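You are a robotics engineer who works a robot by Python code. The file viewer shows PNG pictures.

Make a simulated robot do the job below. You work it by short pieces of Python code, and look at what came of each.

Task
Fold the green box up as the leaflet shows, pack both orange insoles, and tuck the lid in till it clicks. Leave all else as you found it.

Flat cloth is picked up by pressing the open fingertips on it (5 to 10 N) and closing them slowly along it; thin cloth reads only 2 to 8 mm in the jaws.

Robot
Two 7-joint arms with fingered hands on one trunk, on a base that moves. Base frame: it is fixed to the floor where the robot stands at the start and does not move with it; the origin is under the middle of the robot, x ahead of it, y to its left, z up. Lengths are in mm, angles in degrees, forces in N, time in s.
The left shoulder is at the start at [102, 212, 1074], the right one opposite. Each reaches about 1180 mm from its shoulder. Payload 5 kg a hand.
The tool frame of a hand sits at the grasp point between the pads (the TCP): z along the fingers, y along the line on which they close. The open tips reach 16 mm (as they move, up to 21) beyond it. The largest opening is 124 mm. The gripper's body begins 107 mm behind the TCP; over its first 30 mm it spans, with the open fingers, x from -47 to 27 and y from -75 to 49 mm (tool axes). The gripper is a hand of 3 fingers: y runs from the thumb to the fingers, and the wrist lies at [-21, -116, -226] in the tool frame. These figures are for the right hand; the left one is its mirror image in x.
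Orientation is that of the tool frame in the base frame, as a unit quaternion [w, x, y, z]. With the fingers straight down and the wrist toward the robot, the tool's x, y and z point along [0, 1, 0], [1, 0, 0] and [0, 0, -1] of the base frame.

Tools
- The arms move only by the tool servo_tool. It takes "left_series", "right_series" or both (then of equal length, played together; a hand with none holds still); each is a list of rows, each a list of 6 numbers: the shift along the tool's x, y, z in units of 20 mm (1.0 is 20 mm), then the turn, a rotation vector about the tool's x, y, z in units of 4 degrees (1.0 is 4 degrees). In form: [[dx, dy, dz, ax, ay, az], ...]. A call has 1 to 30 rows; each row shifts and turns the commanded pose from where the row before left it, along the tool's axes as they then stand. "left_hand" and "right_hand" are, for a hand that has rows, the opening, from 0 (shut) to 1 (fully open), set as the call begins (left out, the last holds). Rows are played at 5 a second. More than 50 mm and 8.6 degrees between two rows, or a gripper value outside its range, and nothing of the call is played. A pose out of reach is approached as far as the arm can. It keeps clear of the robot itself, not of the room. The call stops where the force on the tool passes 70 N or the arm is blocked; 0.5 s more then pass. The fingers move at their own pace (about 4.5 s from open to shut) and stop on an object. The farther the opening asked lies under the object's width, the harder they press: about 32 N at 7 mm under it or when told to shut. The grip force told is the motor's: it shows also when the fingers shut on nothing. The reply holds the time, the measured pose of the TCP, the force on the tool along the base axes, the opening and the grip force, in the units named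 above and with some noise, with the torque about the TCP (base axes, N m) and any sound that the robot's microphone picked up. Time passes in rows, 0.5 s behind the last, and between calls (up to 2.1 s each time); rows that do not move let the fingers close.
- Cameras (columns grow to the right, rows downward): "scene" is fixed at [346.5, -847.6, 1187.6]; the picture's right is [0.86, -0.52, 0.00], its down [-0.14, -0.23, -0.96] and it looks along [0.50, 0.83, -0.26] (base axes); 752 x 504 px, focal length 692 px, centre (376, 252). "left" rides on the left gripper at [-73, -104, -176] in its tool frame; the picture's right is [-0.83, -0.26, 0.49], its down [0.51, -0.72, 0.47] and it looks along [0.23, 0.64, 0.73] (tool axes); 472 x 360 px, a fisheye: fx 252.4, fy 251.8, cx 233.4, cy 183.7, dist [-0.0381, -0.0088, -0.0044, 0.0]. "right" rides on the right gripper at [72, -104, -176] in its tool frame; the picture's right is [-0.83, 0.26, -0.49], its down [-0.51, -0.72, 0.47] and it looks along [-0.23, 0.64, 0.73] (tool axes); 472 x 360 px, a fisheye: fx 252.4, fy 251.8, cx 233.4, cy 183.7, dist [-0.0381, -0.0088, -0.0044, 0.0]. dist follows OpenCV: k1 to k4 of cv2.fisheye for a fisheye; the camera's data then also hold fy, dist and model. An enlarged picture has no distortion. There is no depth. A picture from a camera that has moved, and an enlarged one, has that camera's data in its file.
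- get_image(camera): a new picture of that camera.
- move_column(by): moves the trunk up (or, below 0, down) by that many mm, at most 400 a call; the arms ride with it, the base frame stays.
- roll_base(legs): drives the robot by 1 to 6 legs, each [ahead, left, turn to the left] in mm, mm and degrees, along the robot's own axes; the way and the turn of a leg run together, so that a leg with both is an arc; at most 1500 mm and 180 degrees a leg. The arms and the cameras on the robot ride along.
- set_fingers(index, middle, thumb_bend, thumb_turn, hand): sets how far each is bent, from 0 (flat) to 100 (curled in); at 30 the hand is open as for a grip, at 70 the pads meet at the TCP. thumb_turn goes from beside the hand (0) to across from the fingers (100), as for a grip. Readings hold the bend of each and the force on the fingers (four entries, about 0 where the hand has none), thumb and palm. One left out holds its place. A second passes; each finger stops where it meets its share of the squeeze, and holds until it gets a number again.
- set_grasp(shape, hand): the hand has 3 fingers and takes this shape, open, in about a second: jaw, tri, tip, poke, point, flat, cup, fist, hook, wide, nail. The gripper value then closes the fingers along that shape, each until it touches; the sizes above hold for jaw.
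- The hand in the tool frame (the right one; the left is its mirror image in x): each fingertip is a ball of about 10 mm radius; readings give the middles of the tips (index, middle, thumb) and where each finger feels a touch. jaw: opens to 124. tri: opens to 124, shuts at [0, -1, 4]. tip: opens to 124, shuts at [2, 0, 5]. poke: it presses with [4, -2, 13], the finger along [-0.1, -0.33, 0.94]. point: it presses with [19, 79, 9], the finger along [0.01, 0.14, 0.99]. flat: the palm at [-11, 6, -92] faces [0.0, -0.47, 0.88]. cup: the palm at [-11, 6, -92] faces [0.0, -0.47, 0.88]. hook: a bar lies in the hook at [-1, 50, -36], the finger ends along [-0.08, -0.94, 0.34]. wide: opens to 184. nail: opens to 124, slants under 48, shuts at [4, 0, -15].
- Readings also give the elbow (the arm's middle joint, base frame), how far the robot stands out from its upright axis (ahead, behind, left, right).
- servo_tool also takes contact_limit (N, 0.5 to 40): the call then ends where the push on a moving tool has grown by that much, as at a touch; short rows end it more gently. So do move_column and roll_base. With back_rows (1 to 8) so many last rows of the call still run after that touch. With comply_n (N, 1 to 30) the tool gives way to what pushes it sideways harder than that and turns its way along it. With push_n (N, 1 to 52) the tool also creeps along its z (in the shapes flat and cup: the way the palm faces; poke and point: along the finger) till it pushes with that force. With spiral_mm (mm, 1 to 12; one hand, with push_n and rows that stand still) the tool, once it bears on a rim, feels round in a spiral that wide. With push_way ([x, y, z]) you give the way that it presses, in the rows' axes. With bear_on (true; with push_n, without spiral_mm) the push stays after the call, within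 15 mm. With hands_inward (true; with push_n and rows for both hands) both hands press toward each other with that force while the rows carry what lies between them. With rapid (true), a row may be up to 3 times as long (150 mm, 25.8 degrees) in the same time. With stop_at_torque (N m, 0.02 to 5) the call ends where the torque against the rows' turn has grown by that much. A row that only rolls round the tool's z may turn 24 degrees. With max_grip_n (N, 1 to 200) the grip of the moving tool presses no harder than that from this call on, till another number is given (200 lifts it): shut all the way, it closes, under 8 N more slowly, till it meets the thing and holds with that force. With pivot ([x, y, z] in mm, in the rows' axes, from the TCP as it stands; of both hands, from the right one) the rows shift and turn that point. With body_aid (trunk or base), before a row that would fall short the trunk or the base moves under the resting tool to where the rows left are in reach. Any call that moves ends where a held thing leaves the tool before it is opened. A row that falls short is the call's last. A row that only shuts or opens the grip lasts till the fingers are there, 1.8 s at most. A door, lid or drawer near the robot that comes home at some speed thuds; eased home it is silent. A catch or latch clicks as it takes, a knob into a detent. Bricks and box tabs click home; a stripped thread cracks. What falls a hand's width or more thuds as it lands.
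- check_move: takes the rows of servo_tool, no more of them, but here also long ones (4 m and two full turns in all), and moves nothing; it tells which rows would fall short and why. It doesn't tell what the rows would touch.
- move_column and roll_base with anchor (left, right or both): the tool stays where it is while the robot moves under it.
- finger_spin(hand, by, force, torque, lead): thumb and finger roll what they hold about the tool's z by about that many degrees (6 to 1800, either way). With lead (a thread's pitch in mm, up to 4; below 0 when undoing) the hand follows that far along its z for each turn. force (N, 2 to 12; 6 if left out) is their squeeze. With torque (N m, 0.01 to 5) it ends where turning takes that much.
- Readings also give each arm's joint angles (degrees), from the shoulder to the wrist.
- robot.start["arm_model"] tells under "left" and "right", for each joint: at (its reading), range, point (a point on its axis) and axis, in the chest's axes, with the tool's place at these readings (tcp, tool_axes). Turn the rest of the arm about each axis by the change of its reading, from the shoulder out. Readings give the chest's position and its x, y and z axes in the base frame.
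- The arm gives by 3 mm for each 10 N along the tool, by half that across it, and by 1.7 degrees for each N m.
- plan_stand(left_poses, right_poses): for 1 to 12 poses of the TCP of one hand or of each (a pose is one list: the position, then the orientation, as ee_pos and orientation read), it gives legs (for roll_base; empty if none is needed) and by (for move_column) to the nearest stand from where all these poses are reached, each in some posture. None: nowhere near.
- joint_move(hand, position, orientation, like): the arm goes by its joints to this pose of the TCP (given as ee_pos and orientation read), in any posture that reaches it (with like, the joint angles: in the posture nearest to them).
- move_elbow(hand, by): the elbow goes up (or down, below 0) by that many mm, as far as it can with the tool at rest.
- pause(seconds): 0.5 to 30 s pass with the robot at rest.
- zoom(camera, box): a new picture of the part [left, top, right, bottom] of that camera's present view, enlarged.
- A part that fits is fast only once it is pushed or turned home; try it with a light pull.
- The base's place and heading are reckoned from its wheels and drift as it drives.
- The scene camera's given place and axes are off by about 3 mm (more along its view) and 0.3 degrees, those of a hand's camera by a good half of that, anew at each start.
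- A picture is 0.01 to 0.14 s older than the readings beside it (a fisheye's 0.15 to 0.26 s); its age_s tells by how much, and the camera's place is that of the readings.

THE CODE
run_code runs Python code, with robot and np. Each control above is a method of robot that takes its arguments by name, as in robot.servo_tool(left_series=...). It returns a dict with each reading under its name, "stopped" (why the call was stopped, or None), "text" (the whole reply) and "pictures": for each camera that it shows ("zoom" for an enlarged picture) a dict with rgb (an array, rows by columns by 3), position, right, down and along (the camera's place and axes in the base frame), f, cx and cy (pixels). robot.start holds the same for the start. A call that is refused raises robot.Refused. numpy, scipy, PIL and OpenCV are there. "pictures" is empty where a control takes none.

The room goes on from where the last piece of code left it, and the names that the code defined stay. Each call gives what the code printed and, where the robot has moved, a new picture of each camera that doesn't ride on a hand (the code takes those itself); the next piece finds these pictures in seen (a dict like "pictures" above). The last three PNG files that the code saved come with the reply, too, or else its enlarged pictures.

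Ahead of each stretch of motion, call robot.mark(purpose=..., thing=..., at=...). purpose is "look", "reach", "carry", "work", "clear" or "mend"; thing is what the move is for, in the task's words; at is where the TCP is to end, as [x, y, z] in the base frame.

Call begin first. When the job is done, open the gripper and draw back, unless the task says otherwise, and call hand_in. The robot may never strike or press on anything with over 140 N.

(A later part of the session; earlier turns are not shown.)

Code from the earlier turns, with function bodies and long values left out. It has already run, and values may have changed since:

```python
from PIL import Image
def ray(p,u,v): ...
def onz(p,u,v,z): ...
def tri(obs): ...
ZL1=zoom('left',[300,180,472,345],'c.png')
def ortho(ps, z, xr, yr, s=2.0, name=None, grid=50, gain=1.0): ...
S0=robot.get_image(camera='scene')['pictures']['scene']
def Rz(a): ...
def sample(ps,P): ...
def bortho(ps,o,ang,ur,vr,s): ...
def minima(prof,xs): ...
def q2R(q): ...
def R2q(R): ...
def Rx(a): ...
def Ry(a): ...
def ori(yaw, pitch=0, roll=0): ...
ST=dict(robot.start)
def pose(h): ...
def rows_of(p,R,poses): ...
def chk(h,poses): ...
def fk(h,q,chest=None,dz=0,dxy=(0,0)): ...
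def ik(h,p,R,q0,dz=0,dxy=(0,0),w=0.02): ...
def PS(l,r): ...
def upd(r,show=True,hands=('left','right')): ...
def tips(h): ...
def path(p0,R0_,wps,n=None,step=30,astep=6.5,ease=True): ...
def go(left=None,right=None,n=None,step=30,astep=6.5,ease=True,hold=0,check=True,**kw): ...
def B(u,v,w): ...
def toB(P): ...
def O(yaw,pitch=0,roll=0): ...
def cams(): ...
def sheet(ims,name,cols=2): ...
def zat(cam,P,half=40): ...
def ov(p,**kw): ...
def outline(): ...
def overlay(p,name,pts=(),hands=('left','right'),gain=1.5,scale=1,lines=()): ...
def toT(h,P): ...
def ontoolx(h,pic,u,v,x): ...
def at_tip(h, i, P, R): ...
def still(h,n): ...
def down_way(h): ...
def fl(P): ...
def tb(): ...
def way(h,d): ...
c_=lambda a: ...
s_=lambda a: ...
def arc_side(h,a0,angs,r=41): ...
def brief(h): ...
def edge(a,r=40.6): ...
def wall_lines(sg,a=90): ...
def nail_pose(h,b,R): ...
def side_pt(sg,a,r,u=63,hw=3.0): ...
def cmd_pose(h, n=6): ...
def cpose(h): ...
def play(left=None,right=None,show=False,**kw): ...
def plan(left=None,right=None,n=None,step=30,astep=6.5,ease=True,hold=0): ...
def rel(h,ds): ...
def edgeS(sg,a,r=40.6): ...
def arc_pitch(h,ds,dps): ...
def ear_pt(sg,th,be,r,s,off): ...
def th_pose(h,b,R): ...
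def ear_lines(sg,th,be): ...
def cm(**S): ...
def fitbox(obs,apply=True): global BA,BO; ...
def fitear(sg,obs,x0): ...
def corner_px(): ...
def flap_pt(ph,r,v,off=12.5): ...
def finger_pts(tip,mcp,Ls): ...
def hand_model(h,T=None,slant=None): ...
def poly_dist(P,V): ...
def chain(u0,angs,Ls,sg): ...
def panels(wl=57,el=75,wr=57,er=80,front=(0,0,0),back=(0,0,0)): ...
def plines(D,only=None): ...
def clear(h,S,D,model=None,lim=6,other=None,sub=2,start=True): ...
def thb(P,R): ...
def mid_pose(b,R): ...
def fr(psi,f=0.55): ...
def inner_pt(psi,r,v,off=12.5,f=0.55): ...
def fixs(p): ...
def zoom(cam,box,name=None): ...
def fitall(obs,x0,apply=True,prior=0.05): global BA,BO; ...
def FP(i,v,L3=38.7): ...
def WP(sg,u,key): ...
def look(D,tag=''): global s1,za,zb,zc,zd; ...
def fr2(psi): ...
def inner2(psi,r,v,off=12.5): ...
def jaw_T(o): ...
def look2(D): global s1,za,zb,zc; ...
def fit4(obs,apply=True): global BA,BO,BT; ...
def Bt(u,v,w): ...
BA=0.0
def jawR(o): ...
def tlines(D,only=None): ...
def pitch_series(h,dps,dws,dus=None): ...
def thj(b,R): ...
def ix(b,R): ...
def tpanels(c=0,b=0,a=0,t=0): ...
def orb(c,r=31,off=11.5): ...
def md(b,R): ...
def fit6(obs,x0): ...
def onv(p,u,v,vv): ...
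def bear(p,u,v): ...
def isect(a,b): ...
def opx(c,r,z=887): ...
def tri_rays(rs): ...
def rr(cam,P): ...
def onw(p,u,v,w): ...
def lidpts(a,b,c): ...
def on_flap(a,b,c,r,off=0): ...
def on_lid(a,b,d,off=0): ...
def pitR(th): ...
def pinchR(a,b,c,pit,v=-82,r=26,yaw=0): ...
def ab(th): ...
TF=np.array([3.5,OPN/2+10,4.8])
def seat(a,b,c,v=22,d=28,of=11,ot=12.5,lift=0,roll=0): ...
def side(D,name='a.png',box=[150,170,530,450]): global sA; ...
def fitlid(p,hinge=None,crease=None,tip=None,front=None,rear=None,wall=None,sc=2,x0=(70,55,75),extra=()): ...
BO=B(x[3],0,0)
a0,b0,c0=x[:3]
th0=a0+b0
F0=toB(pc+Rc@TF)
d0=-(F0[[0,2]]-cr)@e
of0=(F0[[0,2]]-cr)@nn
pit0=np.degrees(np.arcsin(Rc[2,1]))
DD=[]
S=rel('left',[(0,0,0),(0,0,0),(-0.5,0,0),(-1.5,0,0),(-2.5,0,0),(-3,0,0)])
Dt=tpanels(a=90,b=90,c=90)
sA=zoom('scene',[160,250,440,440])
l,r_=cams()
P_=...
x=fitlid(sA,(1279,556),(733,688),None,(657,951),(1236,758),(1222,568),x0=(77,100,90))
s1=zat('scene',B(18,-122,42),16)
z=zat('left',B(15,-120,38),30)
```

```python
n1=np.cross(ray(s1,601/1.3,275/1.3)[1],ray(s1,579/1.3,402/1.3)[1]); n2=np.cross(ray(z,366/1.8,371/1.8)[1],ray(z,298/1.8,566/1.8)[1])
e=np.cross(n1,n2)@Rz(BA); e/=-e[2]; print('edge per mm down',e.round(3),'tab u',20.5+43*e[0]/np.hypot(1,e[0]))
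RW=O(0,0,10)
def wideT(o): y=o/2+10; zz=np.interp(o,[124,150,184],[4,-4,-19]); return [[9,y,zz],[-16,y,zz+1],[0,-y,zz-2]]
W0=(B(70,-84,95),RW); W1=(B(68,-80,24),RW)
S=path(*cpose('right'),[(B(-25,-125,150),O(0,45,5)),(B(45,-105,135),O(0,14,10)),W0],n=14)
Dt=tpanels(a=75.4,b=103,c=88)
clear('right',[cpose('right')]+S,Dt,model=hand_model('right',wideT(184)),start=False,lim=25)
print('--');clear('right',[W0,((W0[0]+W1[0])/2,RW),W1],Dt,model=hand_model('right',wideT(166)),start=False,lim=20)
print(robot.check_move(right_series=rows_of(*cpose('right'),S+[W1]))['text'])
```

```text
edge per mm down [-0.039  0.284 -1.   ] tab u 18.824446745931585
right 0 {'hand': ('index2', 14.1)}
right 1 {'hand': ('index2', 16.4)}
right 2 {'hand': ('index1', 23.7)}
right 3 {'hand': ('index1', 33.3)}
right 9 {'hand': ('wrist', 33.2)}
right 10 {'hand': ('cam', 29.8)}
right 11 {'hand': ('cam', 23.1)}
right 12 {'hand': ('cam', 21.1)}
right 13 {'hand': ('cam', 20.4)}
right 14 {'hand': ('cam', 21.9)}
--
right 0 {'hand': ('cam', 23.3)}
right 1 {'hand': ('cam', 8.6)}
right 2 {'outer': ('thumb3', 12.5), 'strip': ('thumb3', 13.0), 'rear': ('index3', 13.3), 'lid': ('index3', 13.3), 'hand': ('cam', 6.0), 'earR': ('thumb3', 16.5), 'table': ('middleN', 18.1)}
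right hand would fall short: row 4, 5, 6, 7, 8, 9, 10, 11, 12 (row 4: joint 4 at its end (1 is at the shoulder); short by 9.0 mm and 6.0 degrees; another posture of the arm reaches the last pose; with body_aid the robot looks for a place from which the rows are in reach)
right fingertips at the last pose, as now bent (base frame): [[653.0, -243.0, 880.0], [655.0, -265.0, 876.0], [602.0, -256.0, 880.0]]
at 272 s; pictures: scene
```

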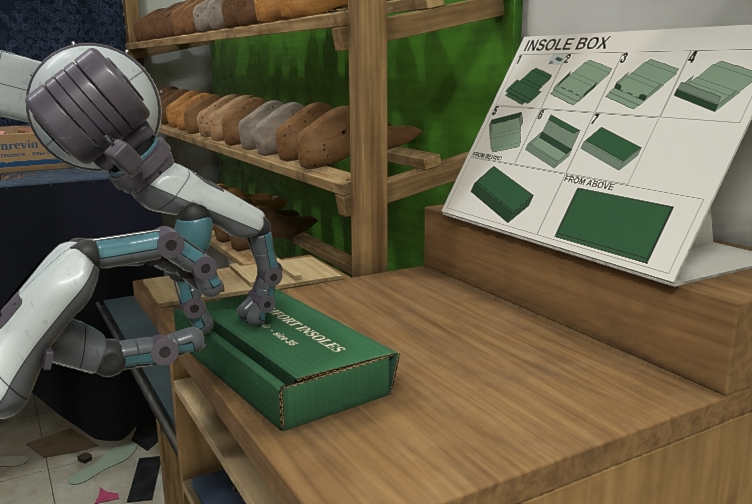

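```python
RW=O(0,0,14); W0=(B(70,-100,85),RW); W1=(B(68,-86,27),RW)
S=path(*cpose('right'),[(B(10,-120,118),O(0,62,3)),(B(60,-118,110),O(0,32,10)),W0],n=14)
clear('right',S[:7],Dt,model=hand_model('right',jawR(70)),start=False,lim=15)
clear('right',S[6:],Dt,model=hand_model('right',jawR(115)),start=False,lim=15)
print('--');clear('right',[W0,((W0[0]+W1[0])/2,RW),W1],Dt,model=hand_model('right',wideT(166)),start=False,lim=15)
cm(right=S+[W1])
robot.mark(purpose='reach',thing='rear wall of the green box',at=fl(W1[0]))
play(right=S,right_hand=1.0)
upd(robot.set_grasp(shape='wide',hand='right'),False); brief('right'); brief('left'); print(ST['right_fingertips'],ST['right_gripper_width'])
sA=zoom('scene',[130,200,490,440]); overlay(sA,'a.png',scale=1.8,gain=1.7)
```

```text
right 0 {'earR': ('thumbN', 12.3), 'outer': ('thumbN', 10.9), 'strip': ('thumbN', 10.9), 'inner': ('thumbN', 12.9)}
right 1 {'earR': ('thumbN', 14.3), 'outer': ('thumbN', 12.8), 'strip': ('thumbN', 12.8), 'inner': ('thumbN', 14.7), 'hand': ('cam', 22.3)}
right 2 {'hand': ('cam', 6.2)}
right 3 {'hand': ('cam', -3.9)}
right 4 {'hand': ('cam', -4.9)}
right 5 {'hand': ('cam', 2.1)}
right 6 {'hand': ('cam', 15.9)}
--
right 1 {'hand': ('cam', 19.1)}
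right 2 {'outer': ('thumb3', 12.5), 'strip': ('thumb3', 12.6), 'rear': ('index3', 12.9), 'lid': ('index3', 12.9), 'hand': ('cam', 18.4)}
right err [-0.7  0.4 -0.5] [ 0.3 -0.2  0.2] touch None
right t 277.1 tcp [ 69.4 -99.3  84.4] F [0.1, -0.3, 0.2] ff [0.0, 0.0, 0.1, 0.0, 0.0, 0.0] tips [[169.6, -95.3, 104.4], [170.5, -118.2, 97.8], [-32.6, -103.8, 101.8]] stopped None
left t 277.1 tcp [21.2 24.4 62.2] F [2.0, 0.6, 14.0] ff [14.0, 0.3, 0.1, 0.0, 0.0, 0.0] tips [[47.2, 15.6, 57.8], [47.9, 38.8, 57.3], [-8.2, 24.8, 59.2]] stopped None
[[8.3, 100.3, -17.9], [-15.5, 101.1, -17.2], [0.4, -101.9, -18.5]] 181.8
at 277 s; pictures: scene, a.png
```

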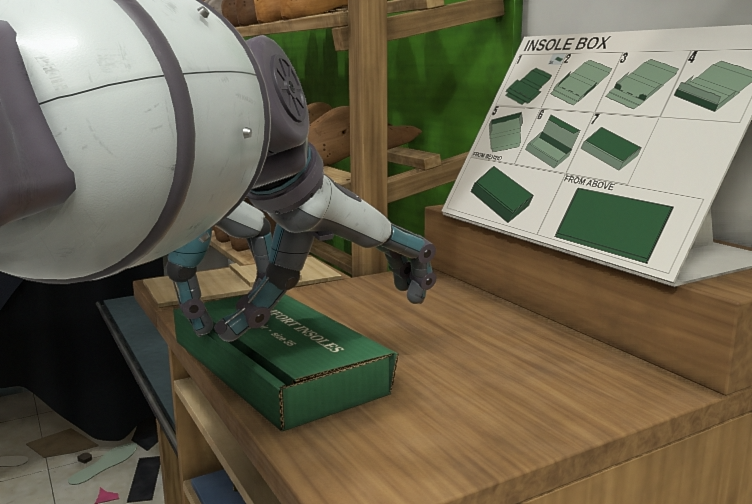

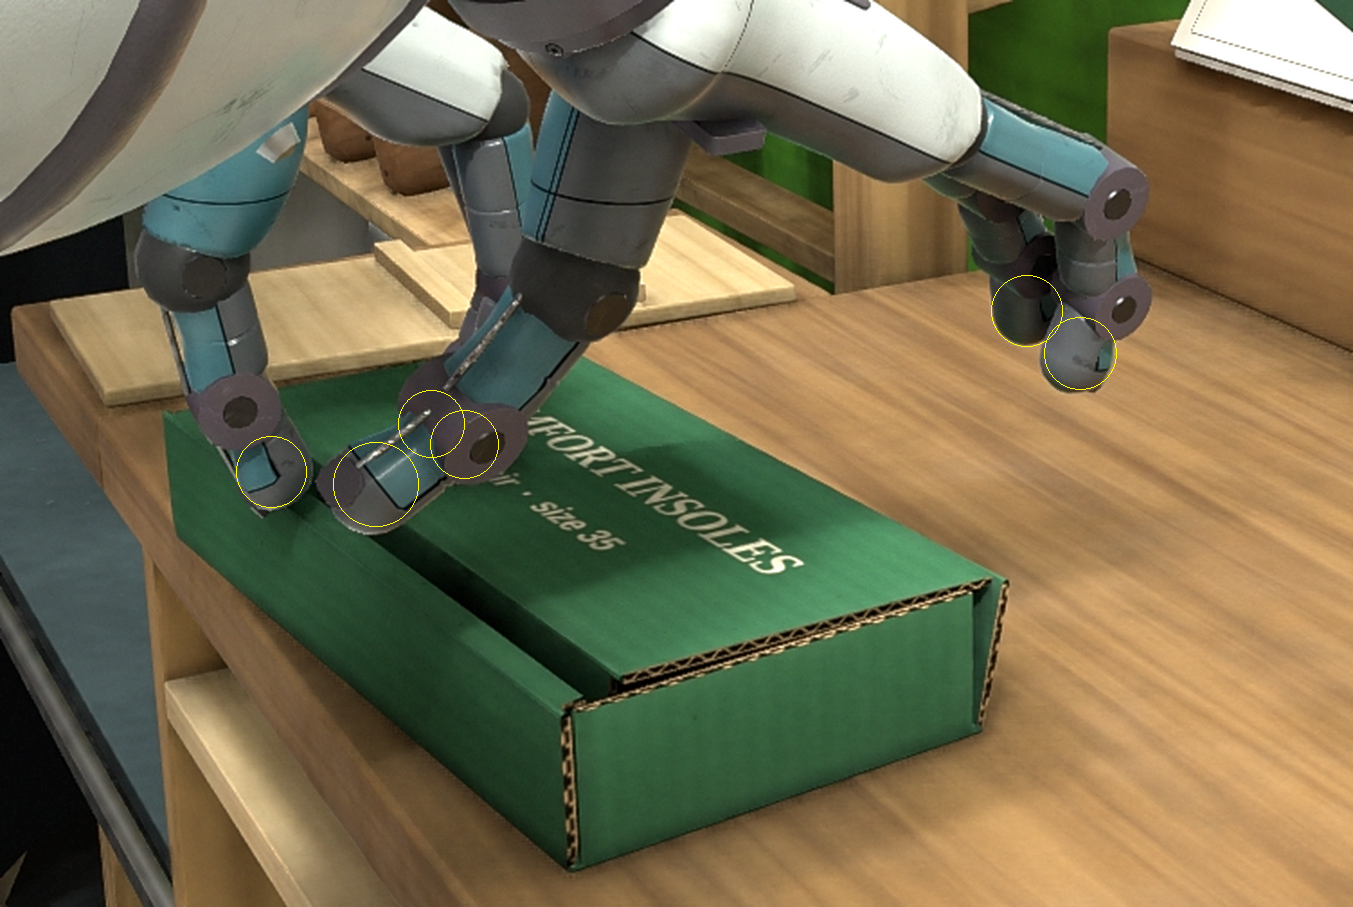

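```python
W1=(B(69,-86,36),RW)
SR=path(*cpose('right'),[W1],n=6)
pl,Rl=cpose('left'); pm=pose('left')[0]; print(toB(pl),toB(pm))
SL=[(pl+(pm+[0,0,2.5]-pl)*t,Rl) for t in(.15,.4,.65,.85,1,1)]
clear('right',SR,Dt,model=hand_model('right',wideT(160)),other=SL,lim=8); cm(left=SL,right=SR)
play(left=SL,right=SR,right_hand=0.84); brief('right'); brief('left')
s1=zat('scene',B(18,-122,42),16); I1=ov(s1,gain=2.6,hands=())
robot.mark(purpose='work',thing='rear wall of the green box',at=fl(W1[0]))
play(right=[cpose('right')]*3,right_hand=0.6,max_grip_n=10); brief('right'); brief('left'); print(ST['right_gripper_width'],ST['right_grasp_force'])
sA=zoom('scene',[160,250,440,440]); overlay(sA,'a.png',scale=2,gain=1.7,hands=())
s1=zat('scene',B(18,-122,42),16); sheet([I1,ov(s1,gain=2.6,hands=())],'b.png')
```

```text
[20.93099562 24.83875328 56.08165633] [21.18123703 24.38055709 62.2       ]
right 3 {'hand': ('cam', 17.7)}
right 4 {'hand': ('cam', 16.0)}
right 5 {'hand': ('cam', 16.2)}
right 6 {'hand': ('cam', 17.5)}
left err [ 1.   0.  -0.8] [ 0.1 -0.4  0.2] touch [[-14.2, 28.4, 16.2], [10.0, 23.6, 16.3], None]
right err [ 0.4 -0.4  1.1] [-0.2 -0.   0.1] touch None
right t 279.4 tcp [ 69.4 -86.4  37.1] F [0.1, -0.1, 0.0] ff [0.0, 0.0, 0.0, 0.0, 0.1, 0.0] tips [[156.8, -79.1, 44.0], [157.1, -102.3, 37.5], [-18.9, -88.1, 43.9]] stopped None
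left t 279.4 tcp [22.2 24.3 63.9] F [0.8, -0.4, 0.8] ff [0.8, 0.5, 0.0, 0.0, 0.0, 0.0] tips [[49.8, 14.4, 58.8], [48.9, 38.7, 58.7], [-7.3, 24.8, 61.3]] stopped None
right err [-0.5  1.1  2.2] [-0.1  0.6 -0. ] touch [[9.3, 61.7, -3.0], [-15.2, 61.8, 3.7], [-0.4, -64.7, -4.0]]
right t 280.9 tcp [ 67.8 -85.   38.6] F [-2.8, 0.1, 6.3] ff [7.0, 0.4, 0.1, 0.1, 10.8, 0.0] tips [[138.8, -75.5, 36.3], [138.4, -100.2, 29.9], [-6.3, -84.6, 38.9]] stopped None
left t 280.9 tcp [20.  23.4 65.2] F [-0.1, 0.9, 1.6] ff [0.5, 0.0, 0.1, 0.0, 0.1, 0.0] tips [[46.3, 14.6, 59.7], [46.7, 37.8, 60.0], [-9.5, 23.9, 62.6]] stopped None
128.0 10.3
at 281 s; pictures: scene, a.png, b.png
```

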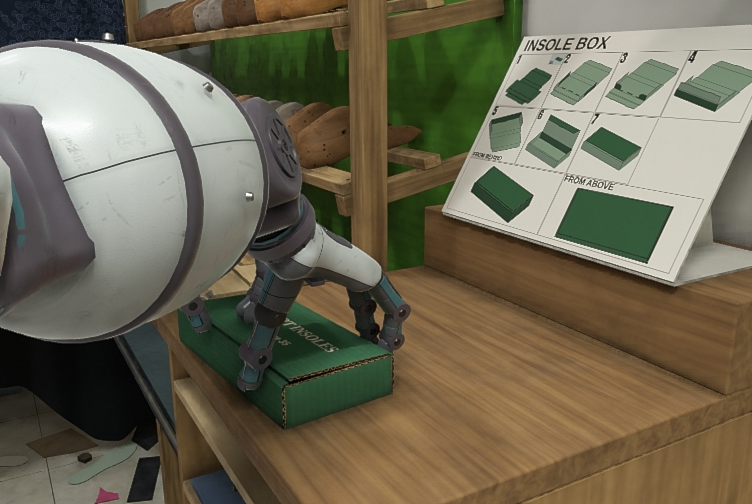

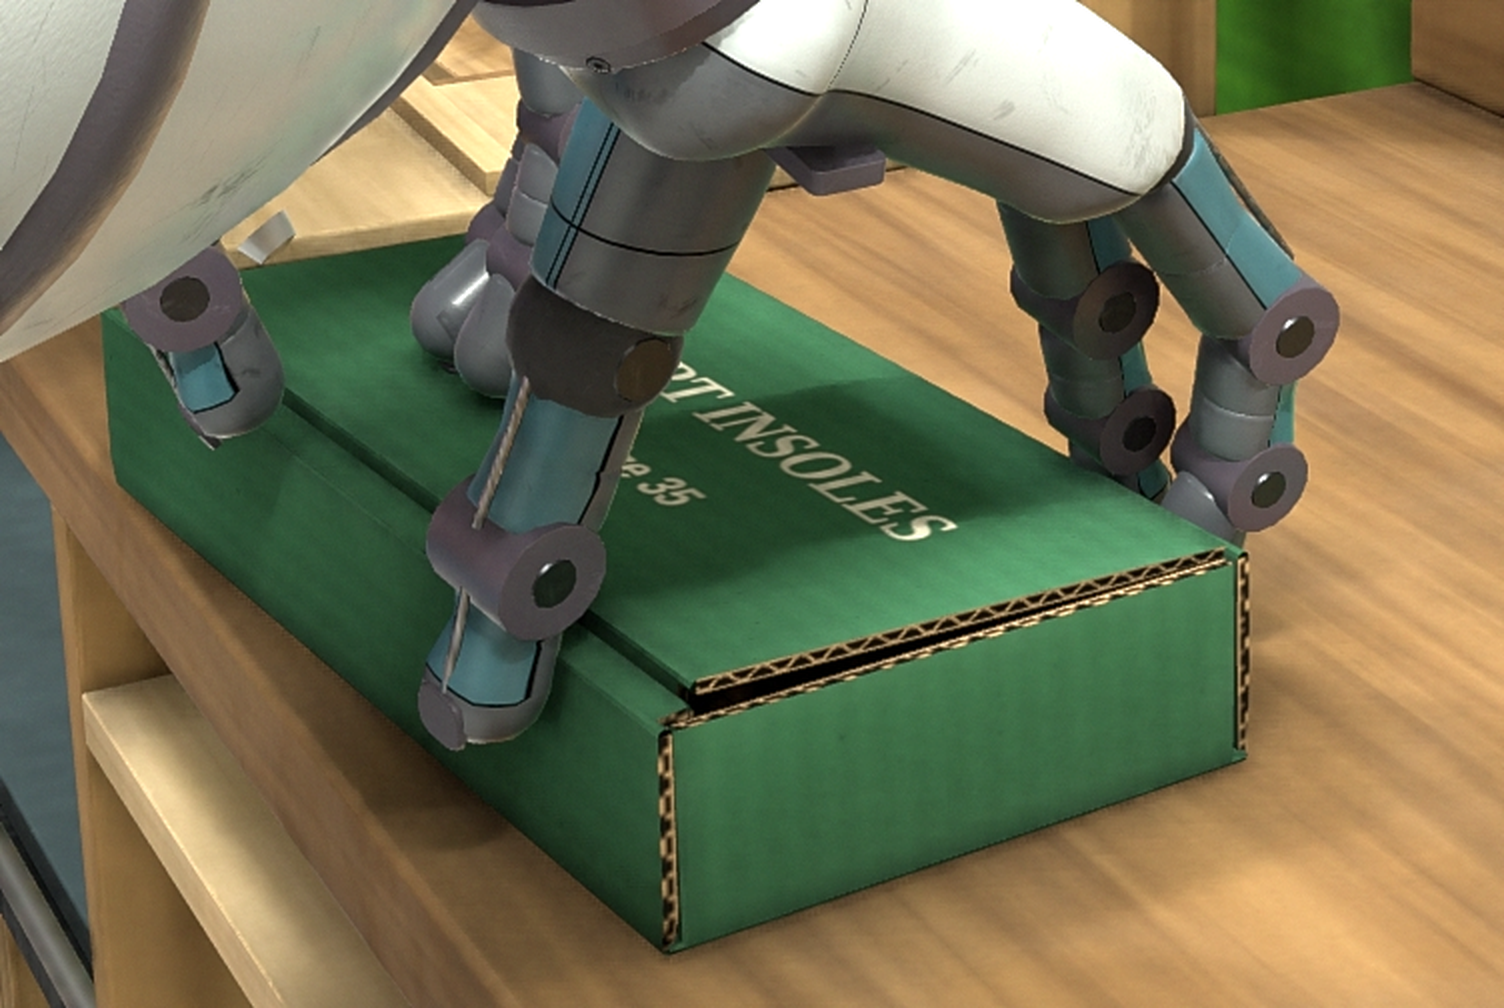

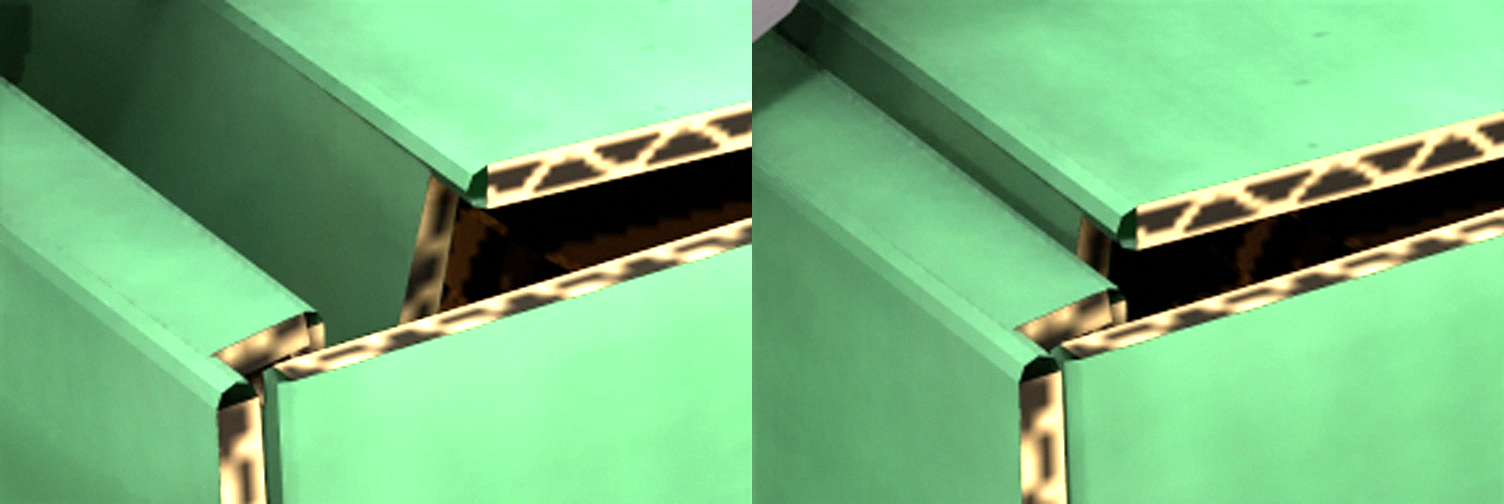

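```python
S=rel('left',[(-4,-1,0),(-7,-2,0),(-7,-2,0),(-7,-2,0),(-7,-2,0),(-7,-2,0)])
robot.mark(purpose='work',thing='lid of the green box',at=fl(S[-1][0]-[0,0,5]))
r=play(left=S,push_n=18,push_way=way('left',(0,0,-1)),bear_on=True); brief('left'); brief('right')
sA=zoom('scene',[160,250,440,440]); overlay(sA,'a.png',scale=2,gain=1.7,hands=())
s1=zat('scene',B(18,-122,42),16); overlay(s1,'b.png',gain=2.6,hands=())
```

```text
left err [ 3.3  0.1 -5.5] [-0.4 -1.2  0.8] touch [[-12.7, 30.2, 16.0], None, None]
>> heard: click
left t 282.5 tcp [17.2 22.1 59.5] F [5.1, 5.1, 17.2] ff [16.8, 0.1, 0.0, 0.0, 0.0, 0.0] tips [[44.6, 13.4, 54.4], [43.7, 36.9, 54.8], [-12.2, 22.2, 56.3]] stopped None
right t 282.5 tcp [ 66.4 -86.5  37.9] F [-3.5, -1.8, 7.4] ff [6.3, 1.4, 0.0, 0.0, 12.3, 0.1] tips [[138.4, -76.4, 36.6], [136.9, -101.5, 29.1], [-7.7, -86.4, 38.3]] stopped None
at 283 s; pictures: scene, a.png, b.png
```

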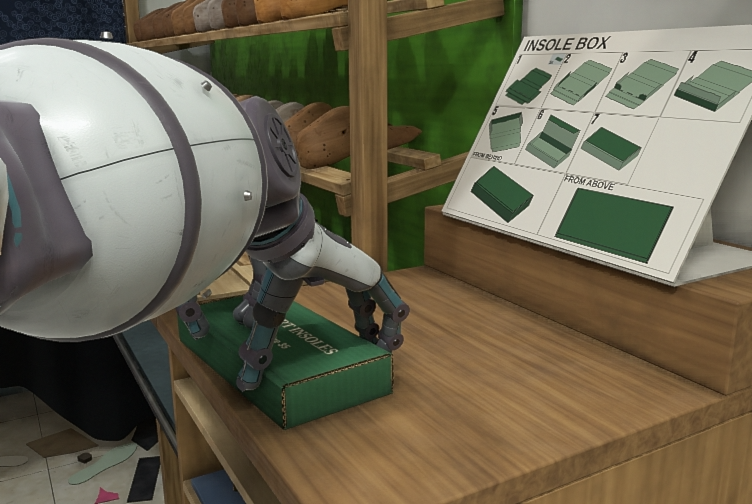

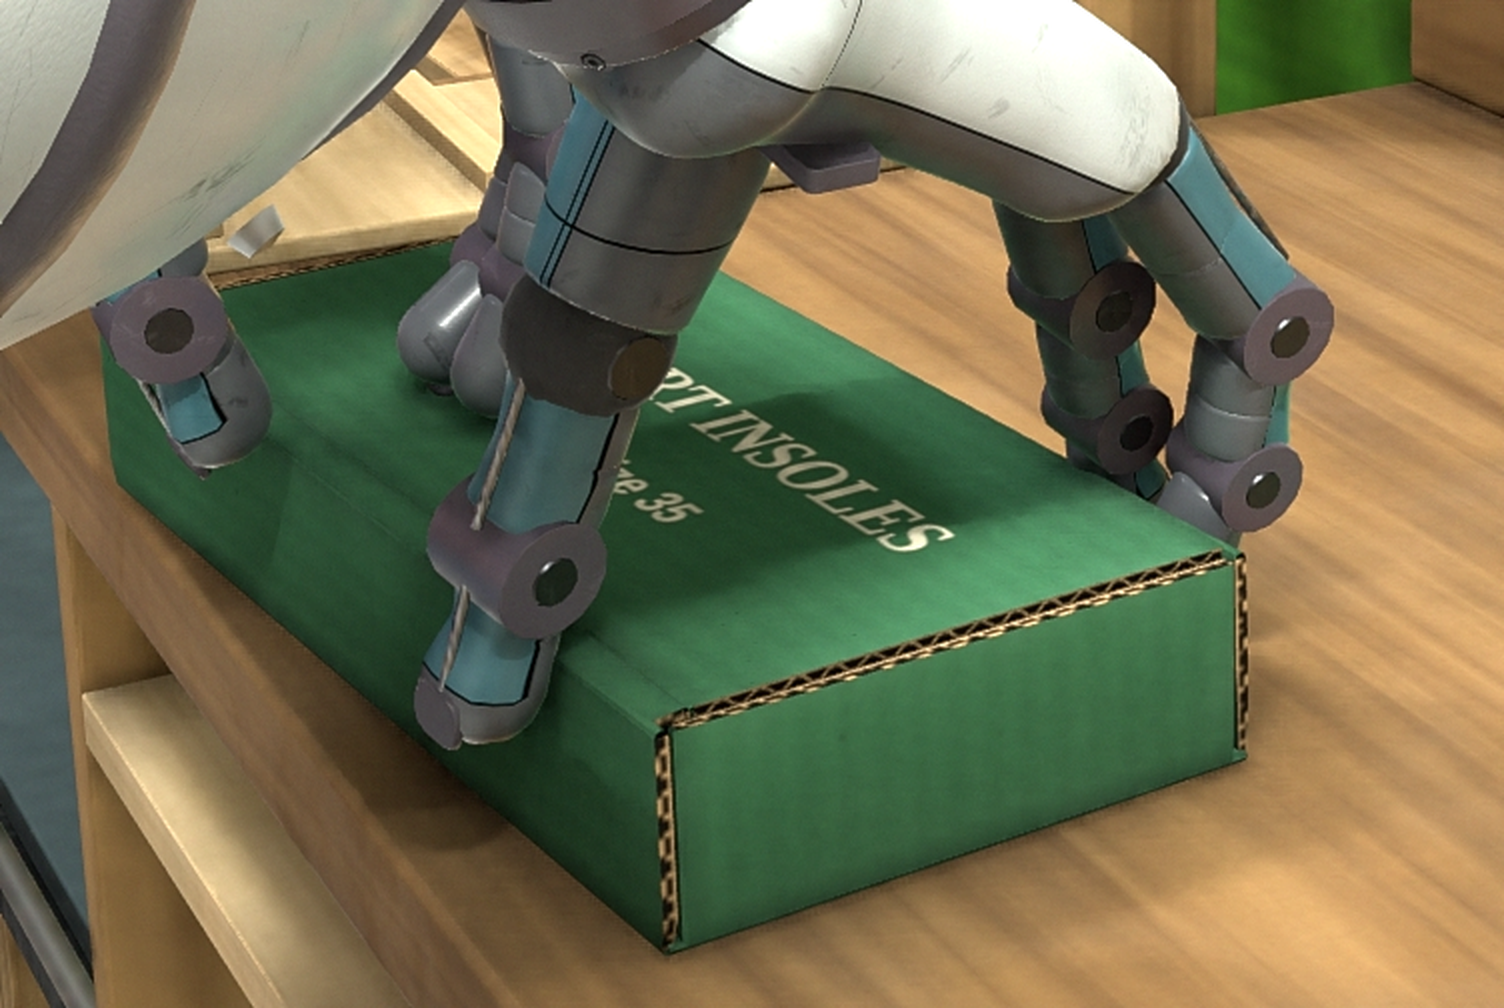

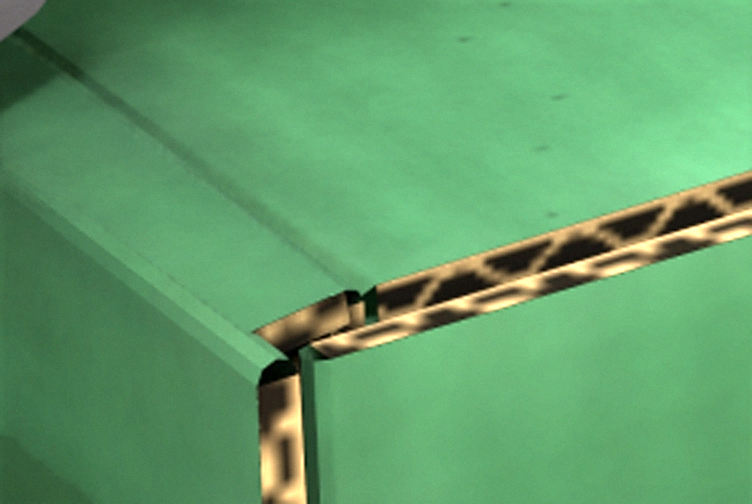

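```python
def onz_(p,u,v,z): o,d=ray(p,u,v); return o+d*(z-o[2])/d[2]
m=onz_(ZL1,(1452-944)/1.6,88/1.6,862); a=onz_(ZL1,(1332-944)/1.6,139/1.6,862); b=onz_(ZL1,(1606-944)/1.6,41/1.6,862)
yaw0=np.degrees(np.arctan2(*(a-b)[[1,0]]))-90; print(m,yaw0,BO,BA)
pr,Rr=cpose('right'); pl,Rl=cpose('left'); pm=pose('left')[0]
sh_=np.array([m[0]-11.5-(BO[0]+3),0,0]); print(sh_)
Rr1=Rz(-3)@Rr
SL=[(pl+(pm-pl)*.6,Rl),(pm+[0,0,3],Rl)]+path(pm+[0,0,3],Rl,[(pm+[0,12,35],Rl),(pm+[15,135,115],Rl)],n=12)
SR=[(pr,Rr)]*2+[(pr+[0,0,1],Rr)]+path(pr+[0,0,1],Rr,[(pr+sh_+[0,0,1.3],Rr1)],n=11)
Dt=tpanels(a=90,b=90,c=90)
clear('left',SL,Dt,model=hand_model('left',jaw_T(50)),other=SR,start=False,lim=10); cm(left=SL,right=SR)
```

```text
[ 660.29633827 -183.17003525  862.        ] -1.3890285398214388 [ 553.80348845 -180.69118587  859.2       ] 5.173488875408109
[91.99284982  0.          0.        ]
left 0 {'outer': ('thumb3', 9.7), 'strip': ('thumb3', 9.7), 'lid': ('index3', -4.2)}
left 1 {'lid': ('middleN', -1.6), 'hand': ('wrist', 19.9)}
left 2 {'lid': ('middleN', 2.6)}
at 283 s; pictures: scene
```

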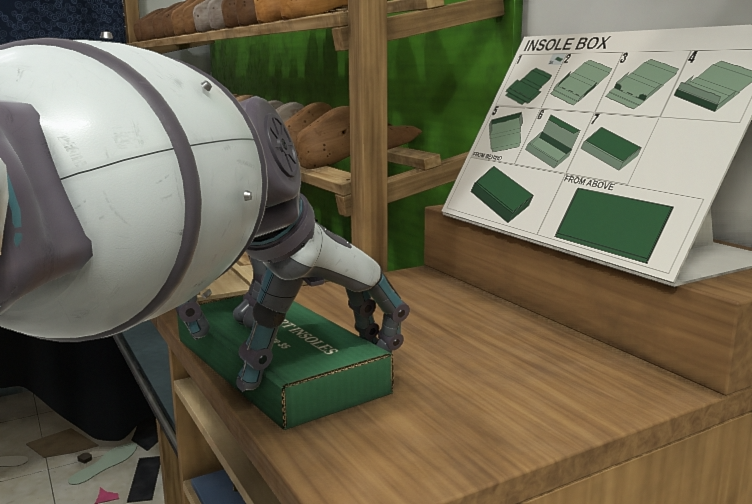

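```python
SR=[SR[0]]+SR; SL=SL+[SL[-1]]
robot.mark(purpose='carry',thing='the shut green box, back from the table edge',at=fl(SR[-1][0]))
play(left=SL,right=SR,left_hand=1.0); brief('left'); brief('right'); print(ST['right_gripper_width'])
sA=zoom('scene',[220,240,500,430]); overlay(sA,'a.png',scale=2,gain=1.7,hands=())
```

```text
left err [-3.2 -0.9 -2.1] [-0.1 -0.3  0. ] touch None
right err [ 0.5 -0.4  3.1] [ 0.1  0.1 -0.4] touch [[8.5, 63.9, -2.7], [-14.9, 64.3, 4.7], [0.5, -63.7, -3.0]]
left t 285.9 tcp [ 41.  154.6 172.4] F [-0.2, 0.8, 0.2] ff [0.0, 0.0, 0.1, 0.0, 0.0, 0.0] tips [[108.6, 144.9, 166.4], [112.3, 168.3, 165.1], [-31.2, 156.5, 172.7]] stopped None
right t 285.9 tcp [160.9 -94.5  40.5] F [-0.6, -0.4, 2.0] ff [7.6, 2.5, 0.0, 0.0, 11.2, 0.1] tips [[234.5, -90.3, 38.1], [232.0, -111.9, 31.7], [88.3, -90.5, 40.3]] stopped None
117.5
at 286 s; pictures: scene, a.png
```

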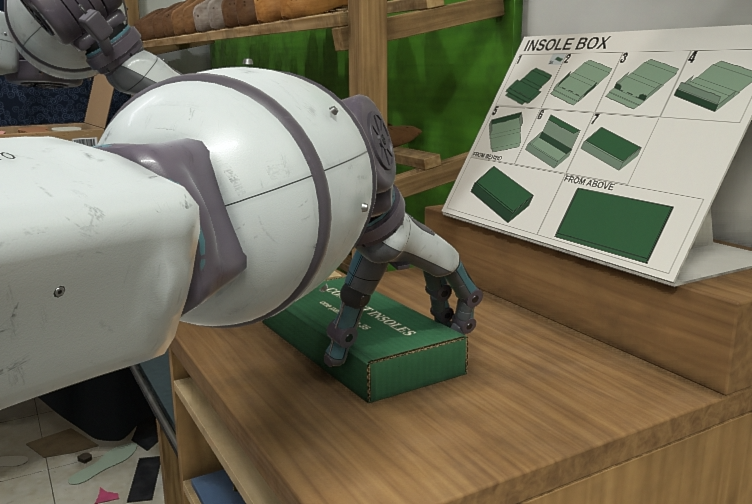

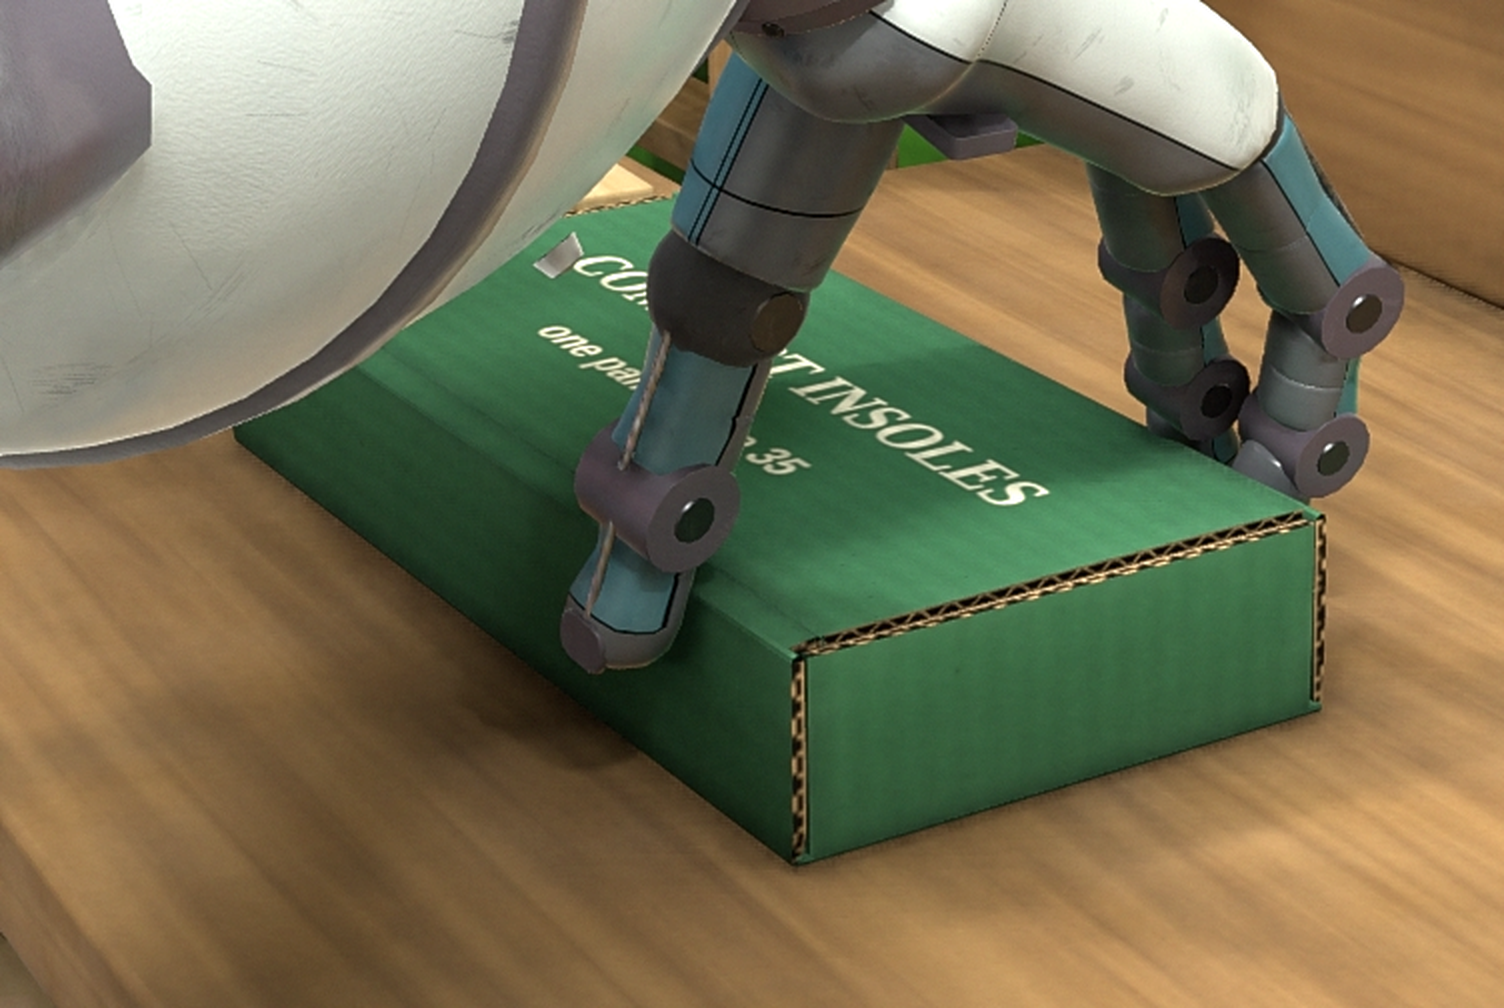

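```python
pr,Rr=cpose('right')
S=[(pr+[0,0,d],Rr) for d in(0.5,1.5,3)]+path(pr+[0,0,3],Rr,[(pr+[0,-5,50],Rr),(pr+[-55,-45,165],Rr)],n=9)
BO=BO+sh_+[3,0,0]; BA=1.0
clear('right',S[3:],Dt,model=hand_model('right',wideT(150)),start=False,lim=4); cm(right=S)
robot.mark(purpose='clear',thing='the shut green box',at=fl(S[-1][0]))
play(right=S,right_hand=1.0); brief('right'); print(ST['right_gripper_width'],ST['left_gripper_width'])
sA=zoom('scene',[230,250,500,430]); overlay(sA,'a.png',scale=2,gain=1.7,hands=())
l,r_=cams(); sheet([ov(l,gain=1.4,scale=2,hands=()),ov(r_,gain=1.4,scale=2,hands=())],'c.png')
```

```text
right err [0.9 0.5 0.4] [0.1 0.4 0.3] touch None
right t 292.8 tcp [  17.8 -124.8  203.4] F [-0.2, -1.1, -0.1] ff [0.0, 0.1, 0.0, 0.1, 0.0, 0.1] tips [[118.5, -118.6, 224.0], [120.6, -142.8, 217.1], [-84.4, -130.9, 222.6]] stopped None
183.4 117.6
at 294 s; pictures: scene, a.png, c.png
```

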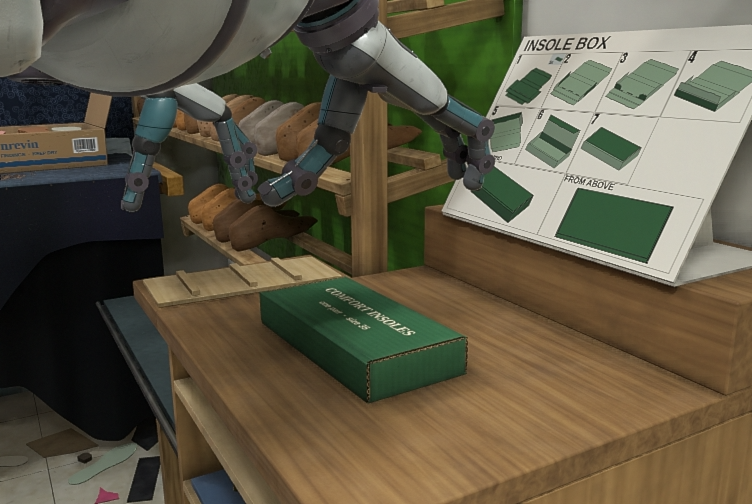

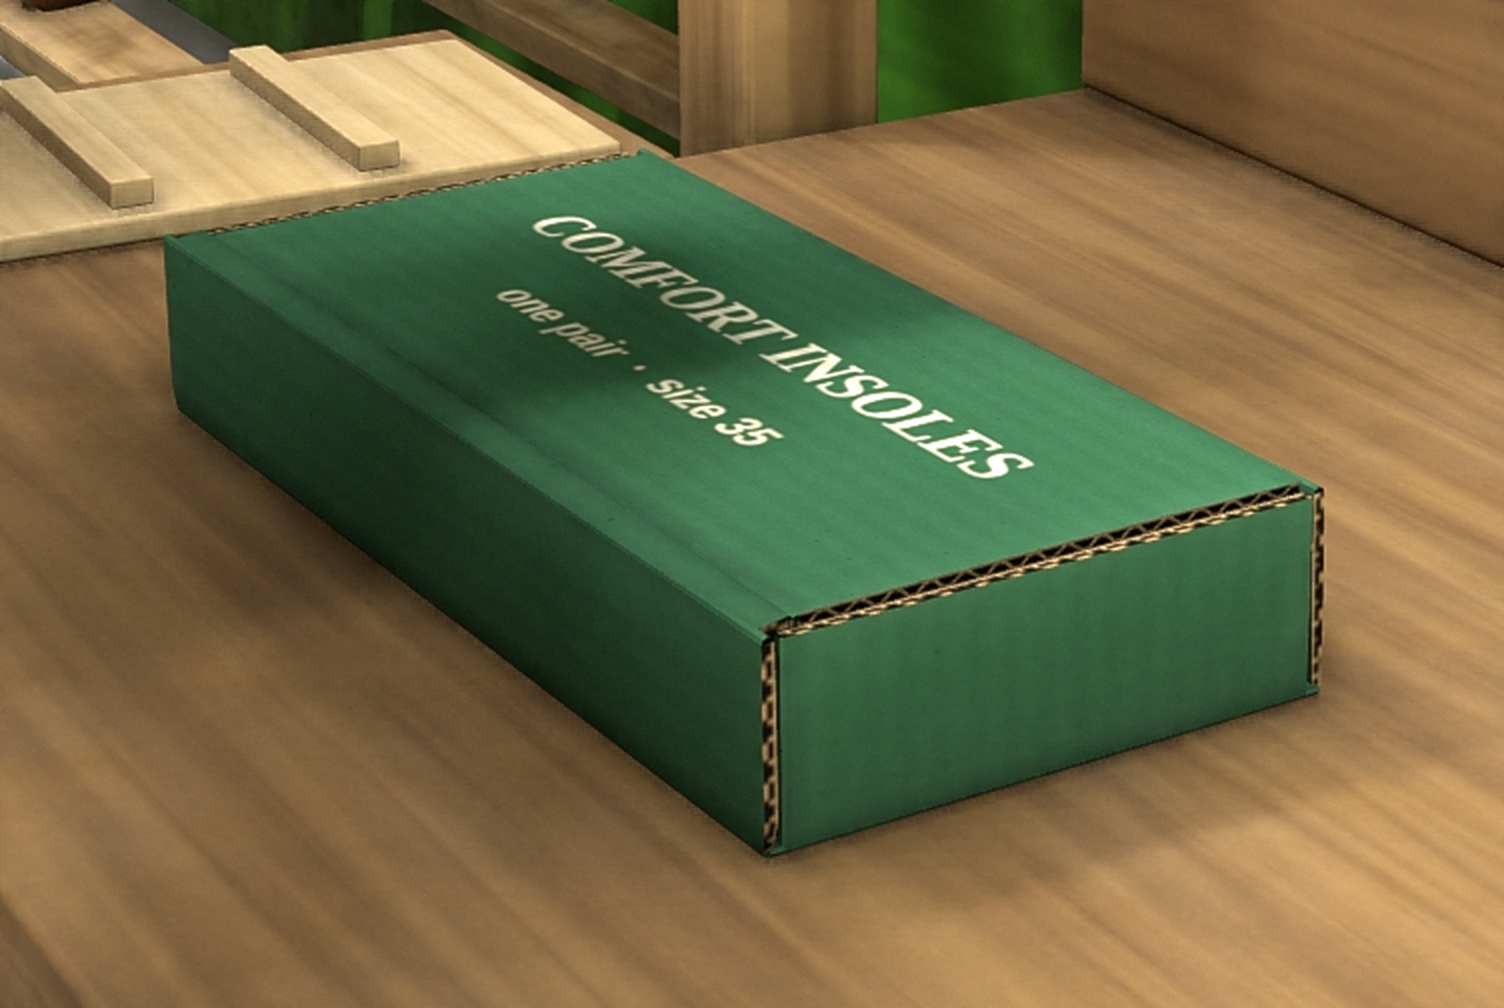

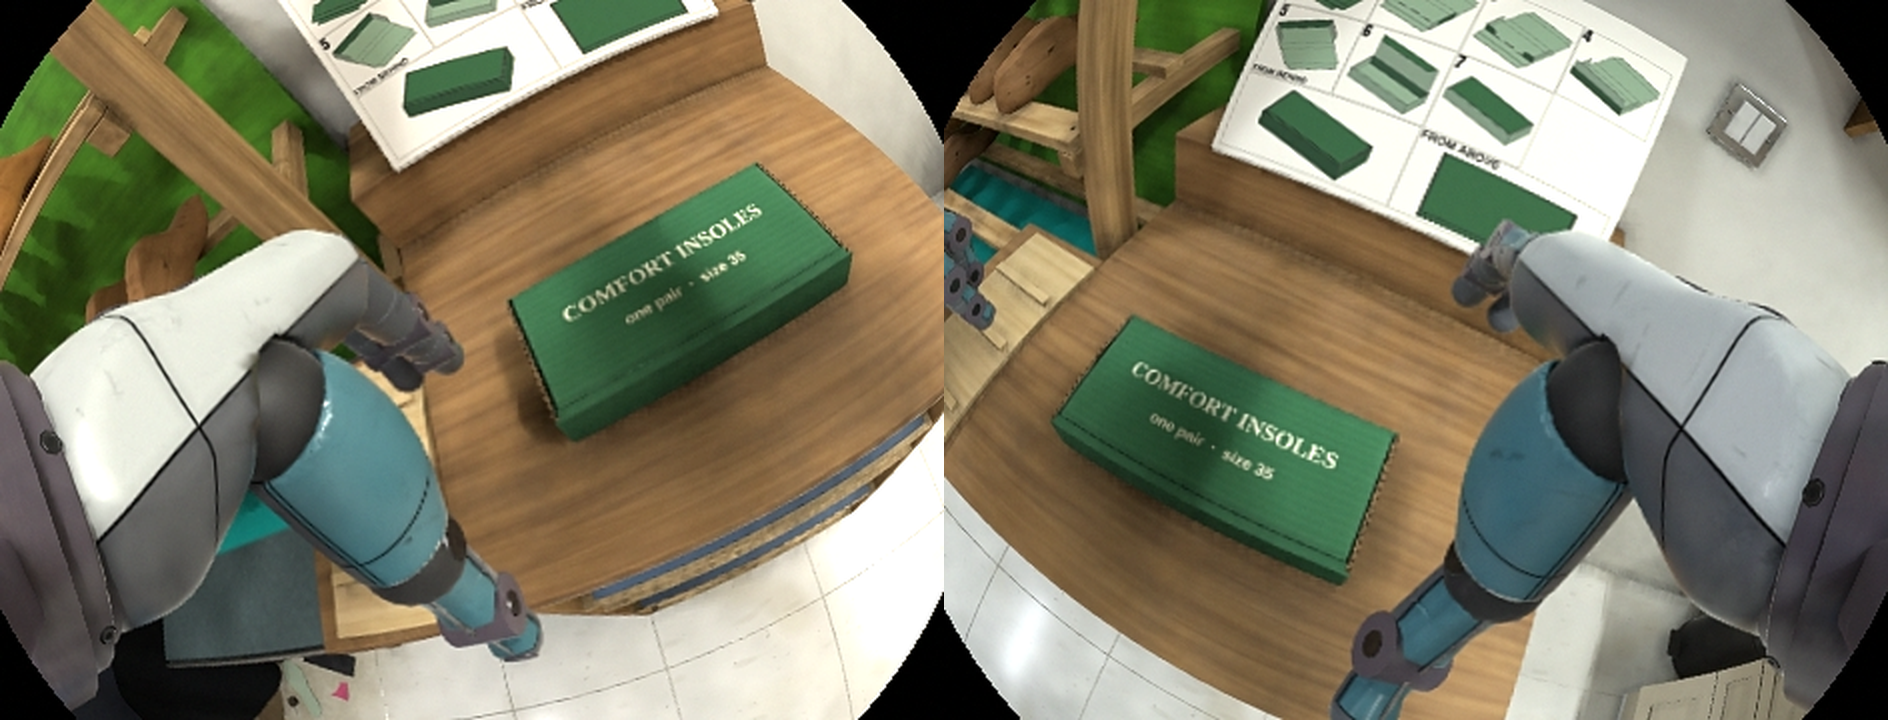

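```python
A=sA['rgb'].astype(float)
r=robot.pause(seconds=10); upd(r,False); print([x for x in r['text'].split('\n') if 'heard' in x],ST['left_gripper_width'],ST['right_gripper_width'])
sB=zoom('scene',[230,250,500,430]); print('mean change in box zoom',np.abs(sB['rgb']-A).mean().round(2), 'pixels changed by >40:',int((np.abs(sB['rgb']-A).max(2)>40).sum()))
s=robot.get_image(camera='scene')['pictures']['scene']
df=Image.fromarray(np.clip(np.abs(s['rgb'].astype(float)-S0['rgb'])*3,0,255).astype(np.uint8))
sheet([Image.fromarray(S0['rgb']),Image.fromarray(s['rgb']),df,ov(sB,gain=1.7,hands=())],'a.png')
zl=zat('left',B(60,120,30),45); zr=zat('right',B(60,0,40),100); sheet([ov(zl,gain=1.7,scale=1.6,hands=()),ov(zr,gain=1.7,scale=1.6,hands=())],'b.png')
```

```text
[] 117.6 183.4
mean change in box zoom 0.82 pixels changed by >40: 0
at 307 s; pictures: scene, a.png, b.png
```

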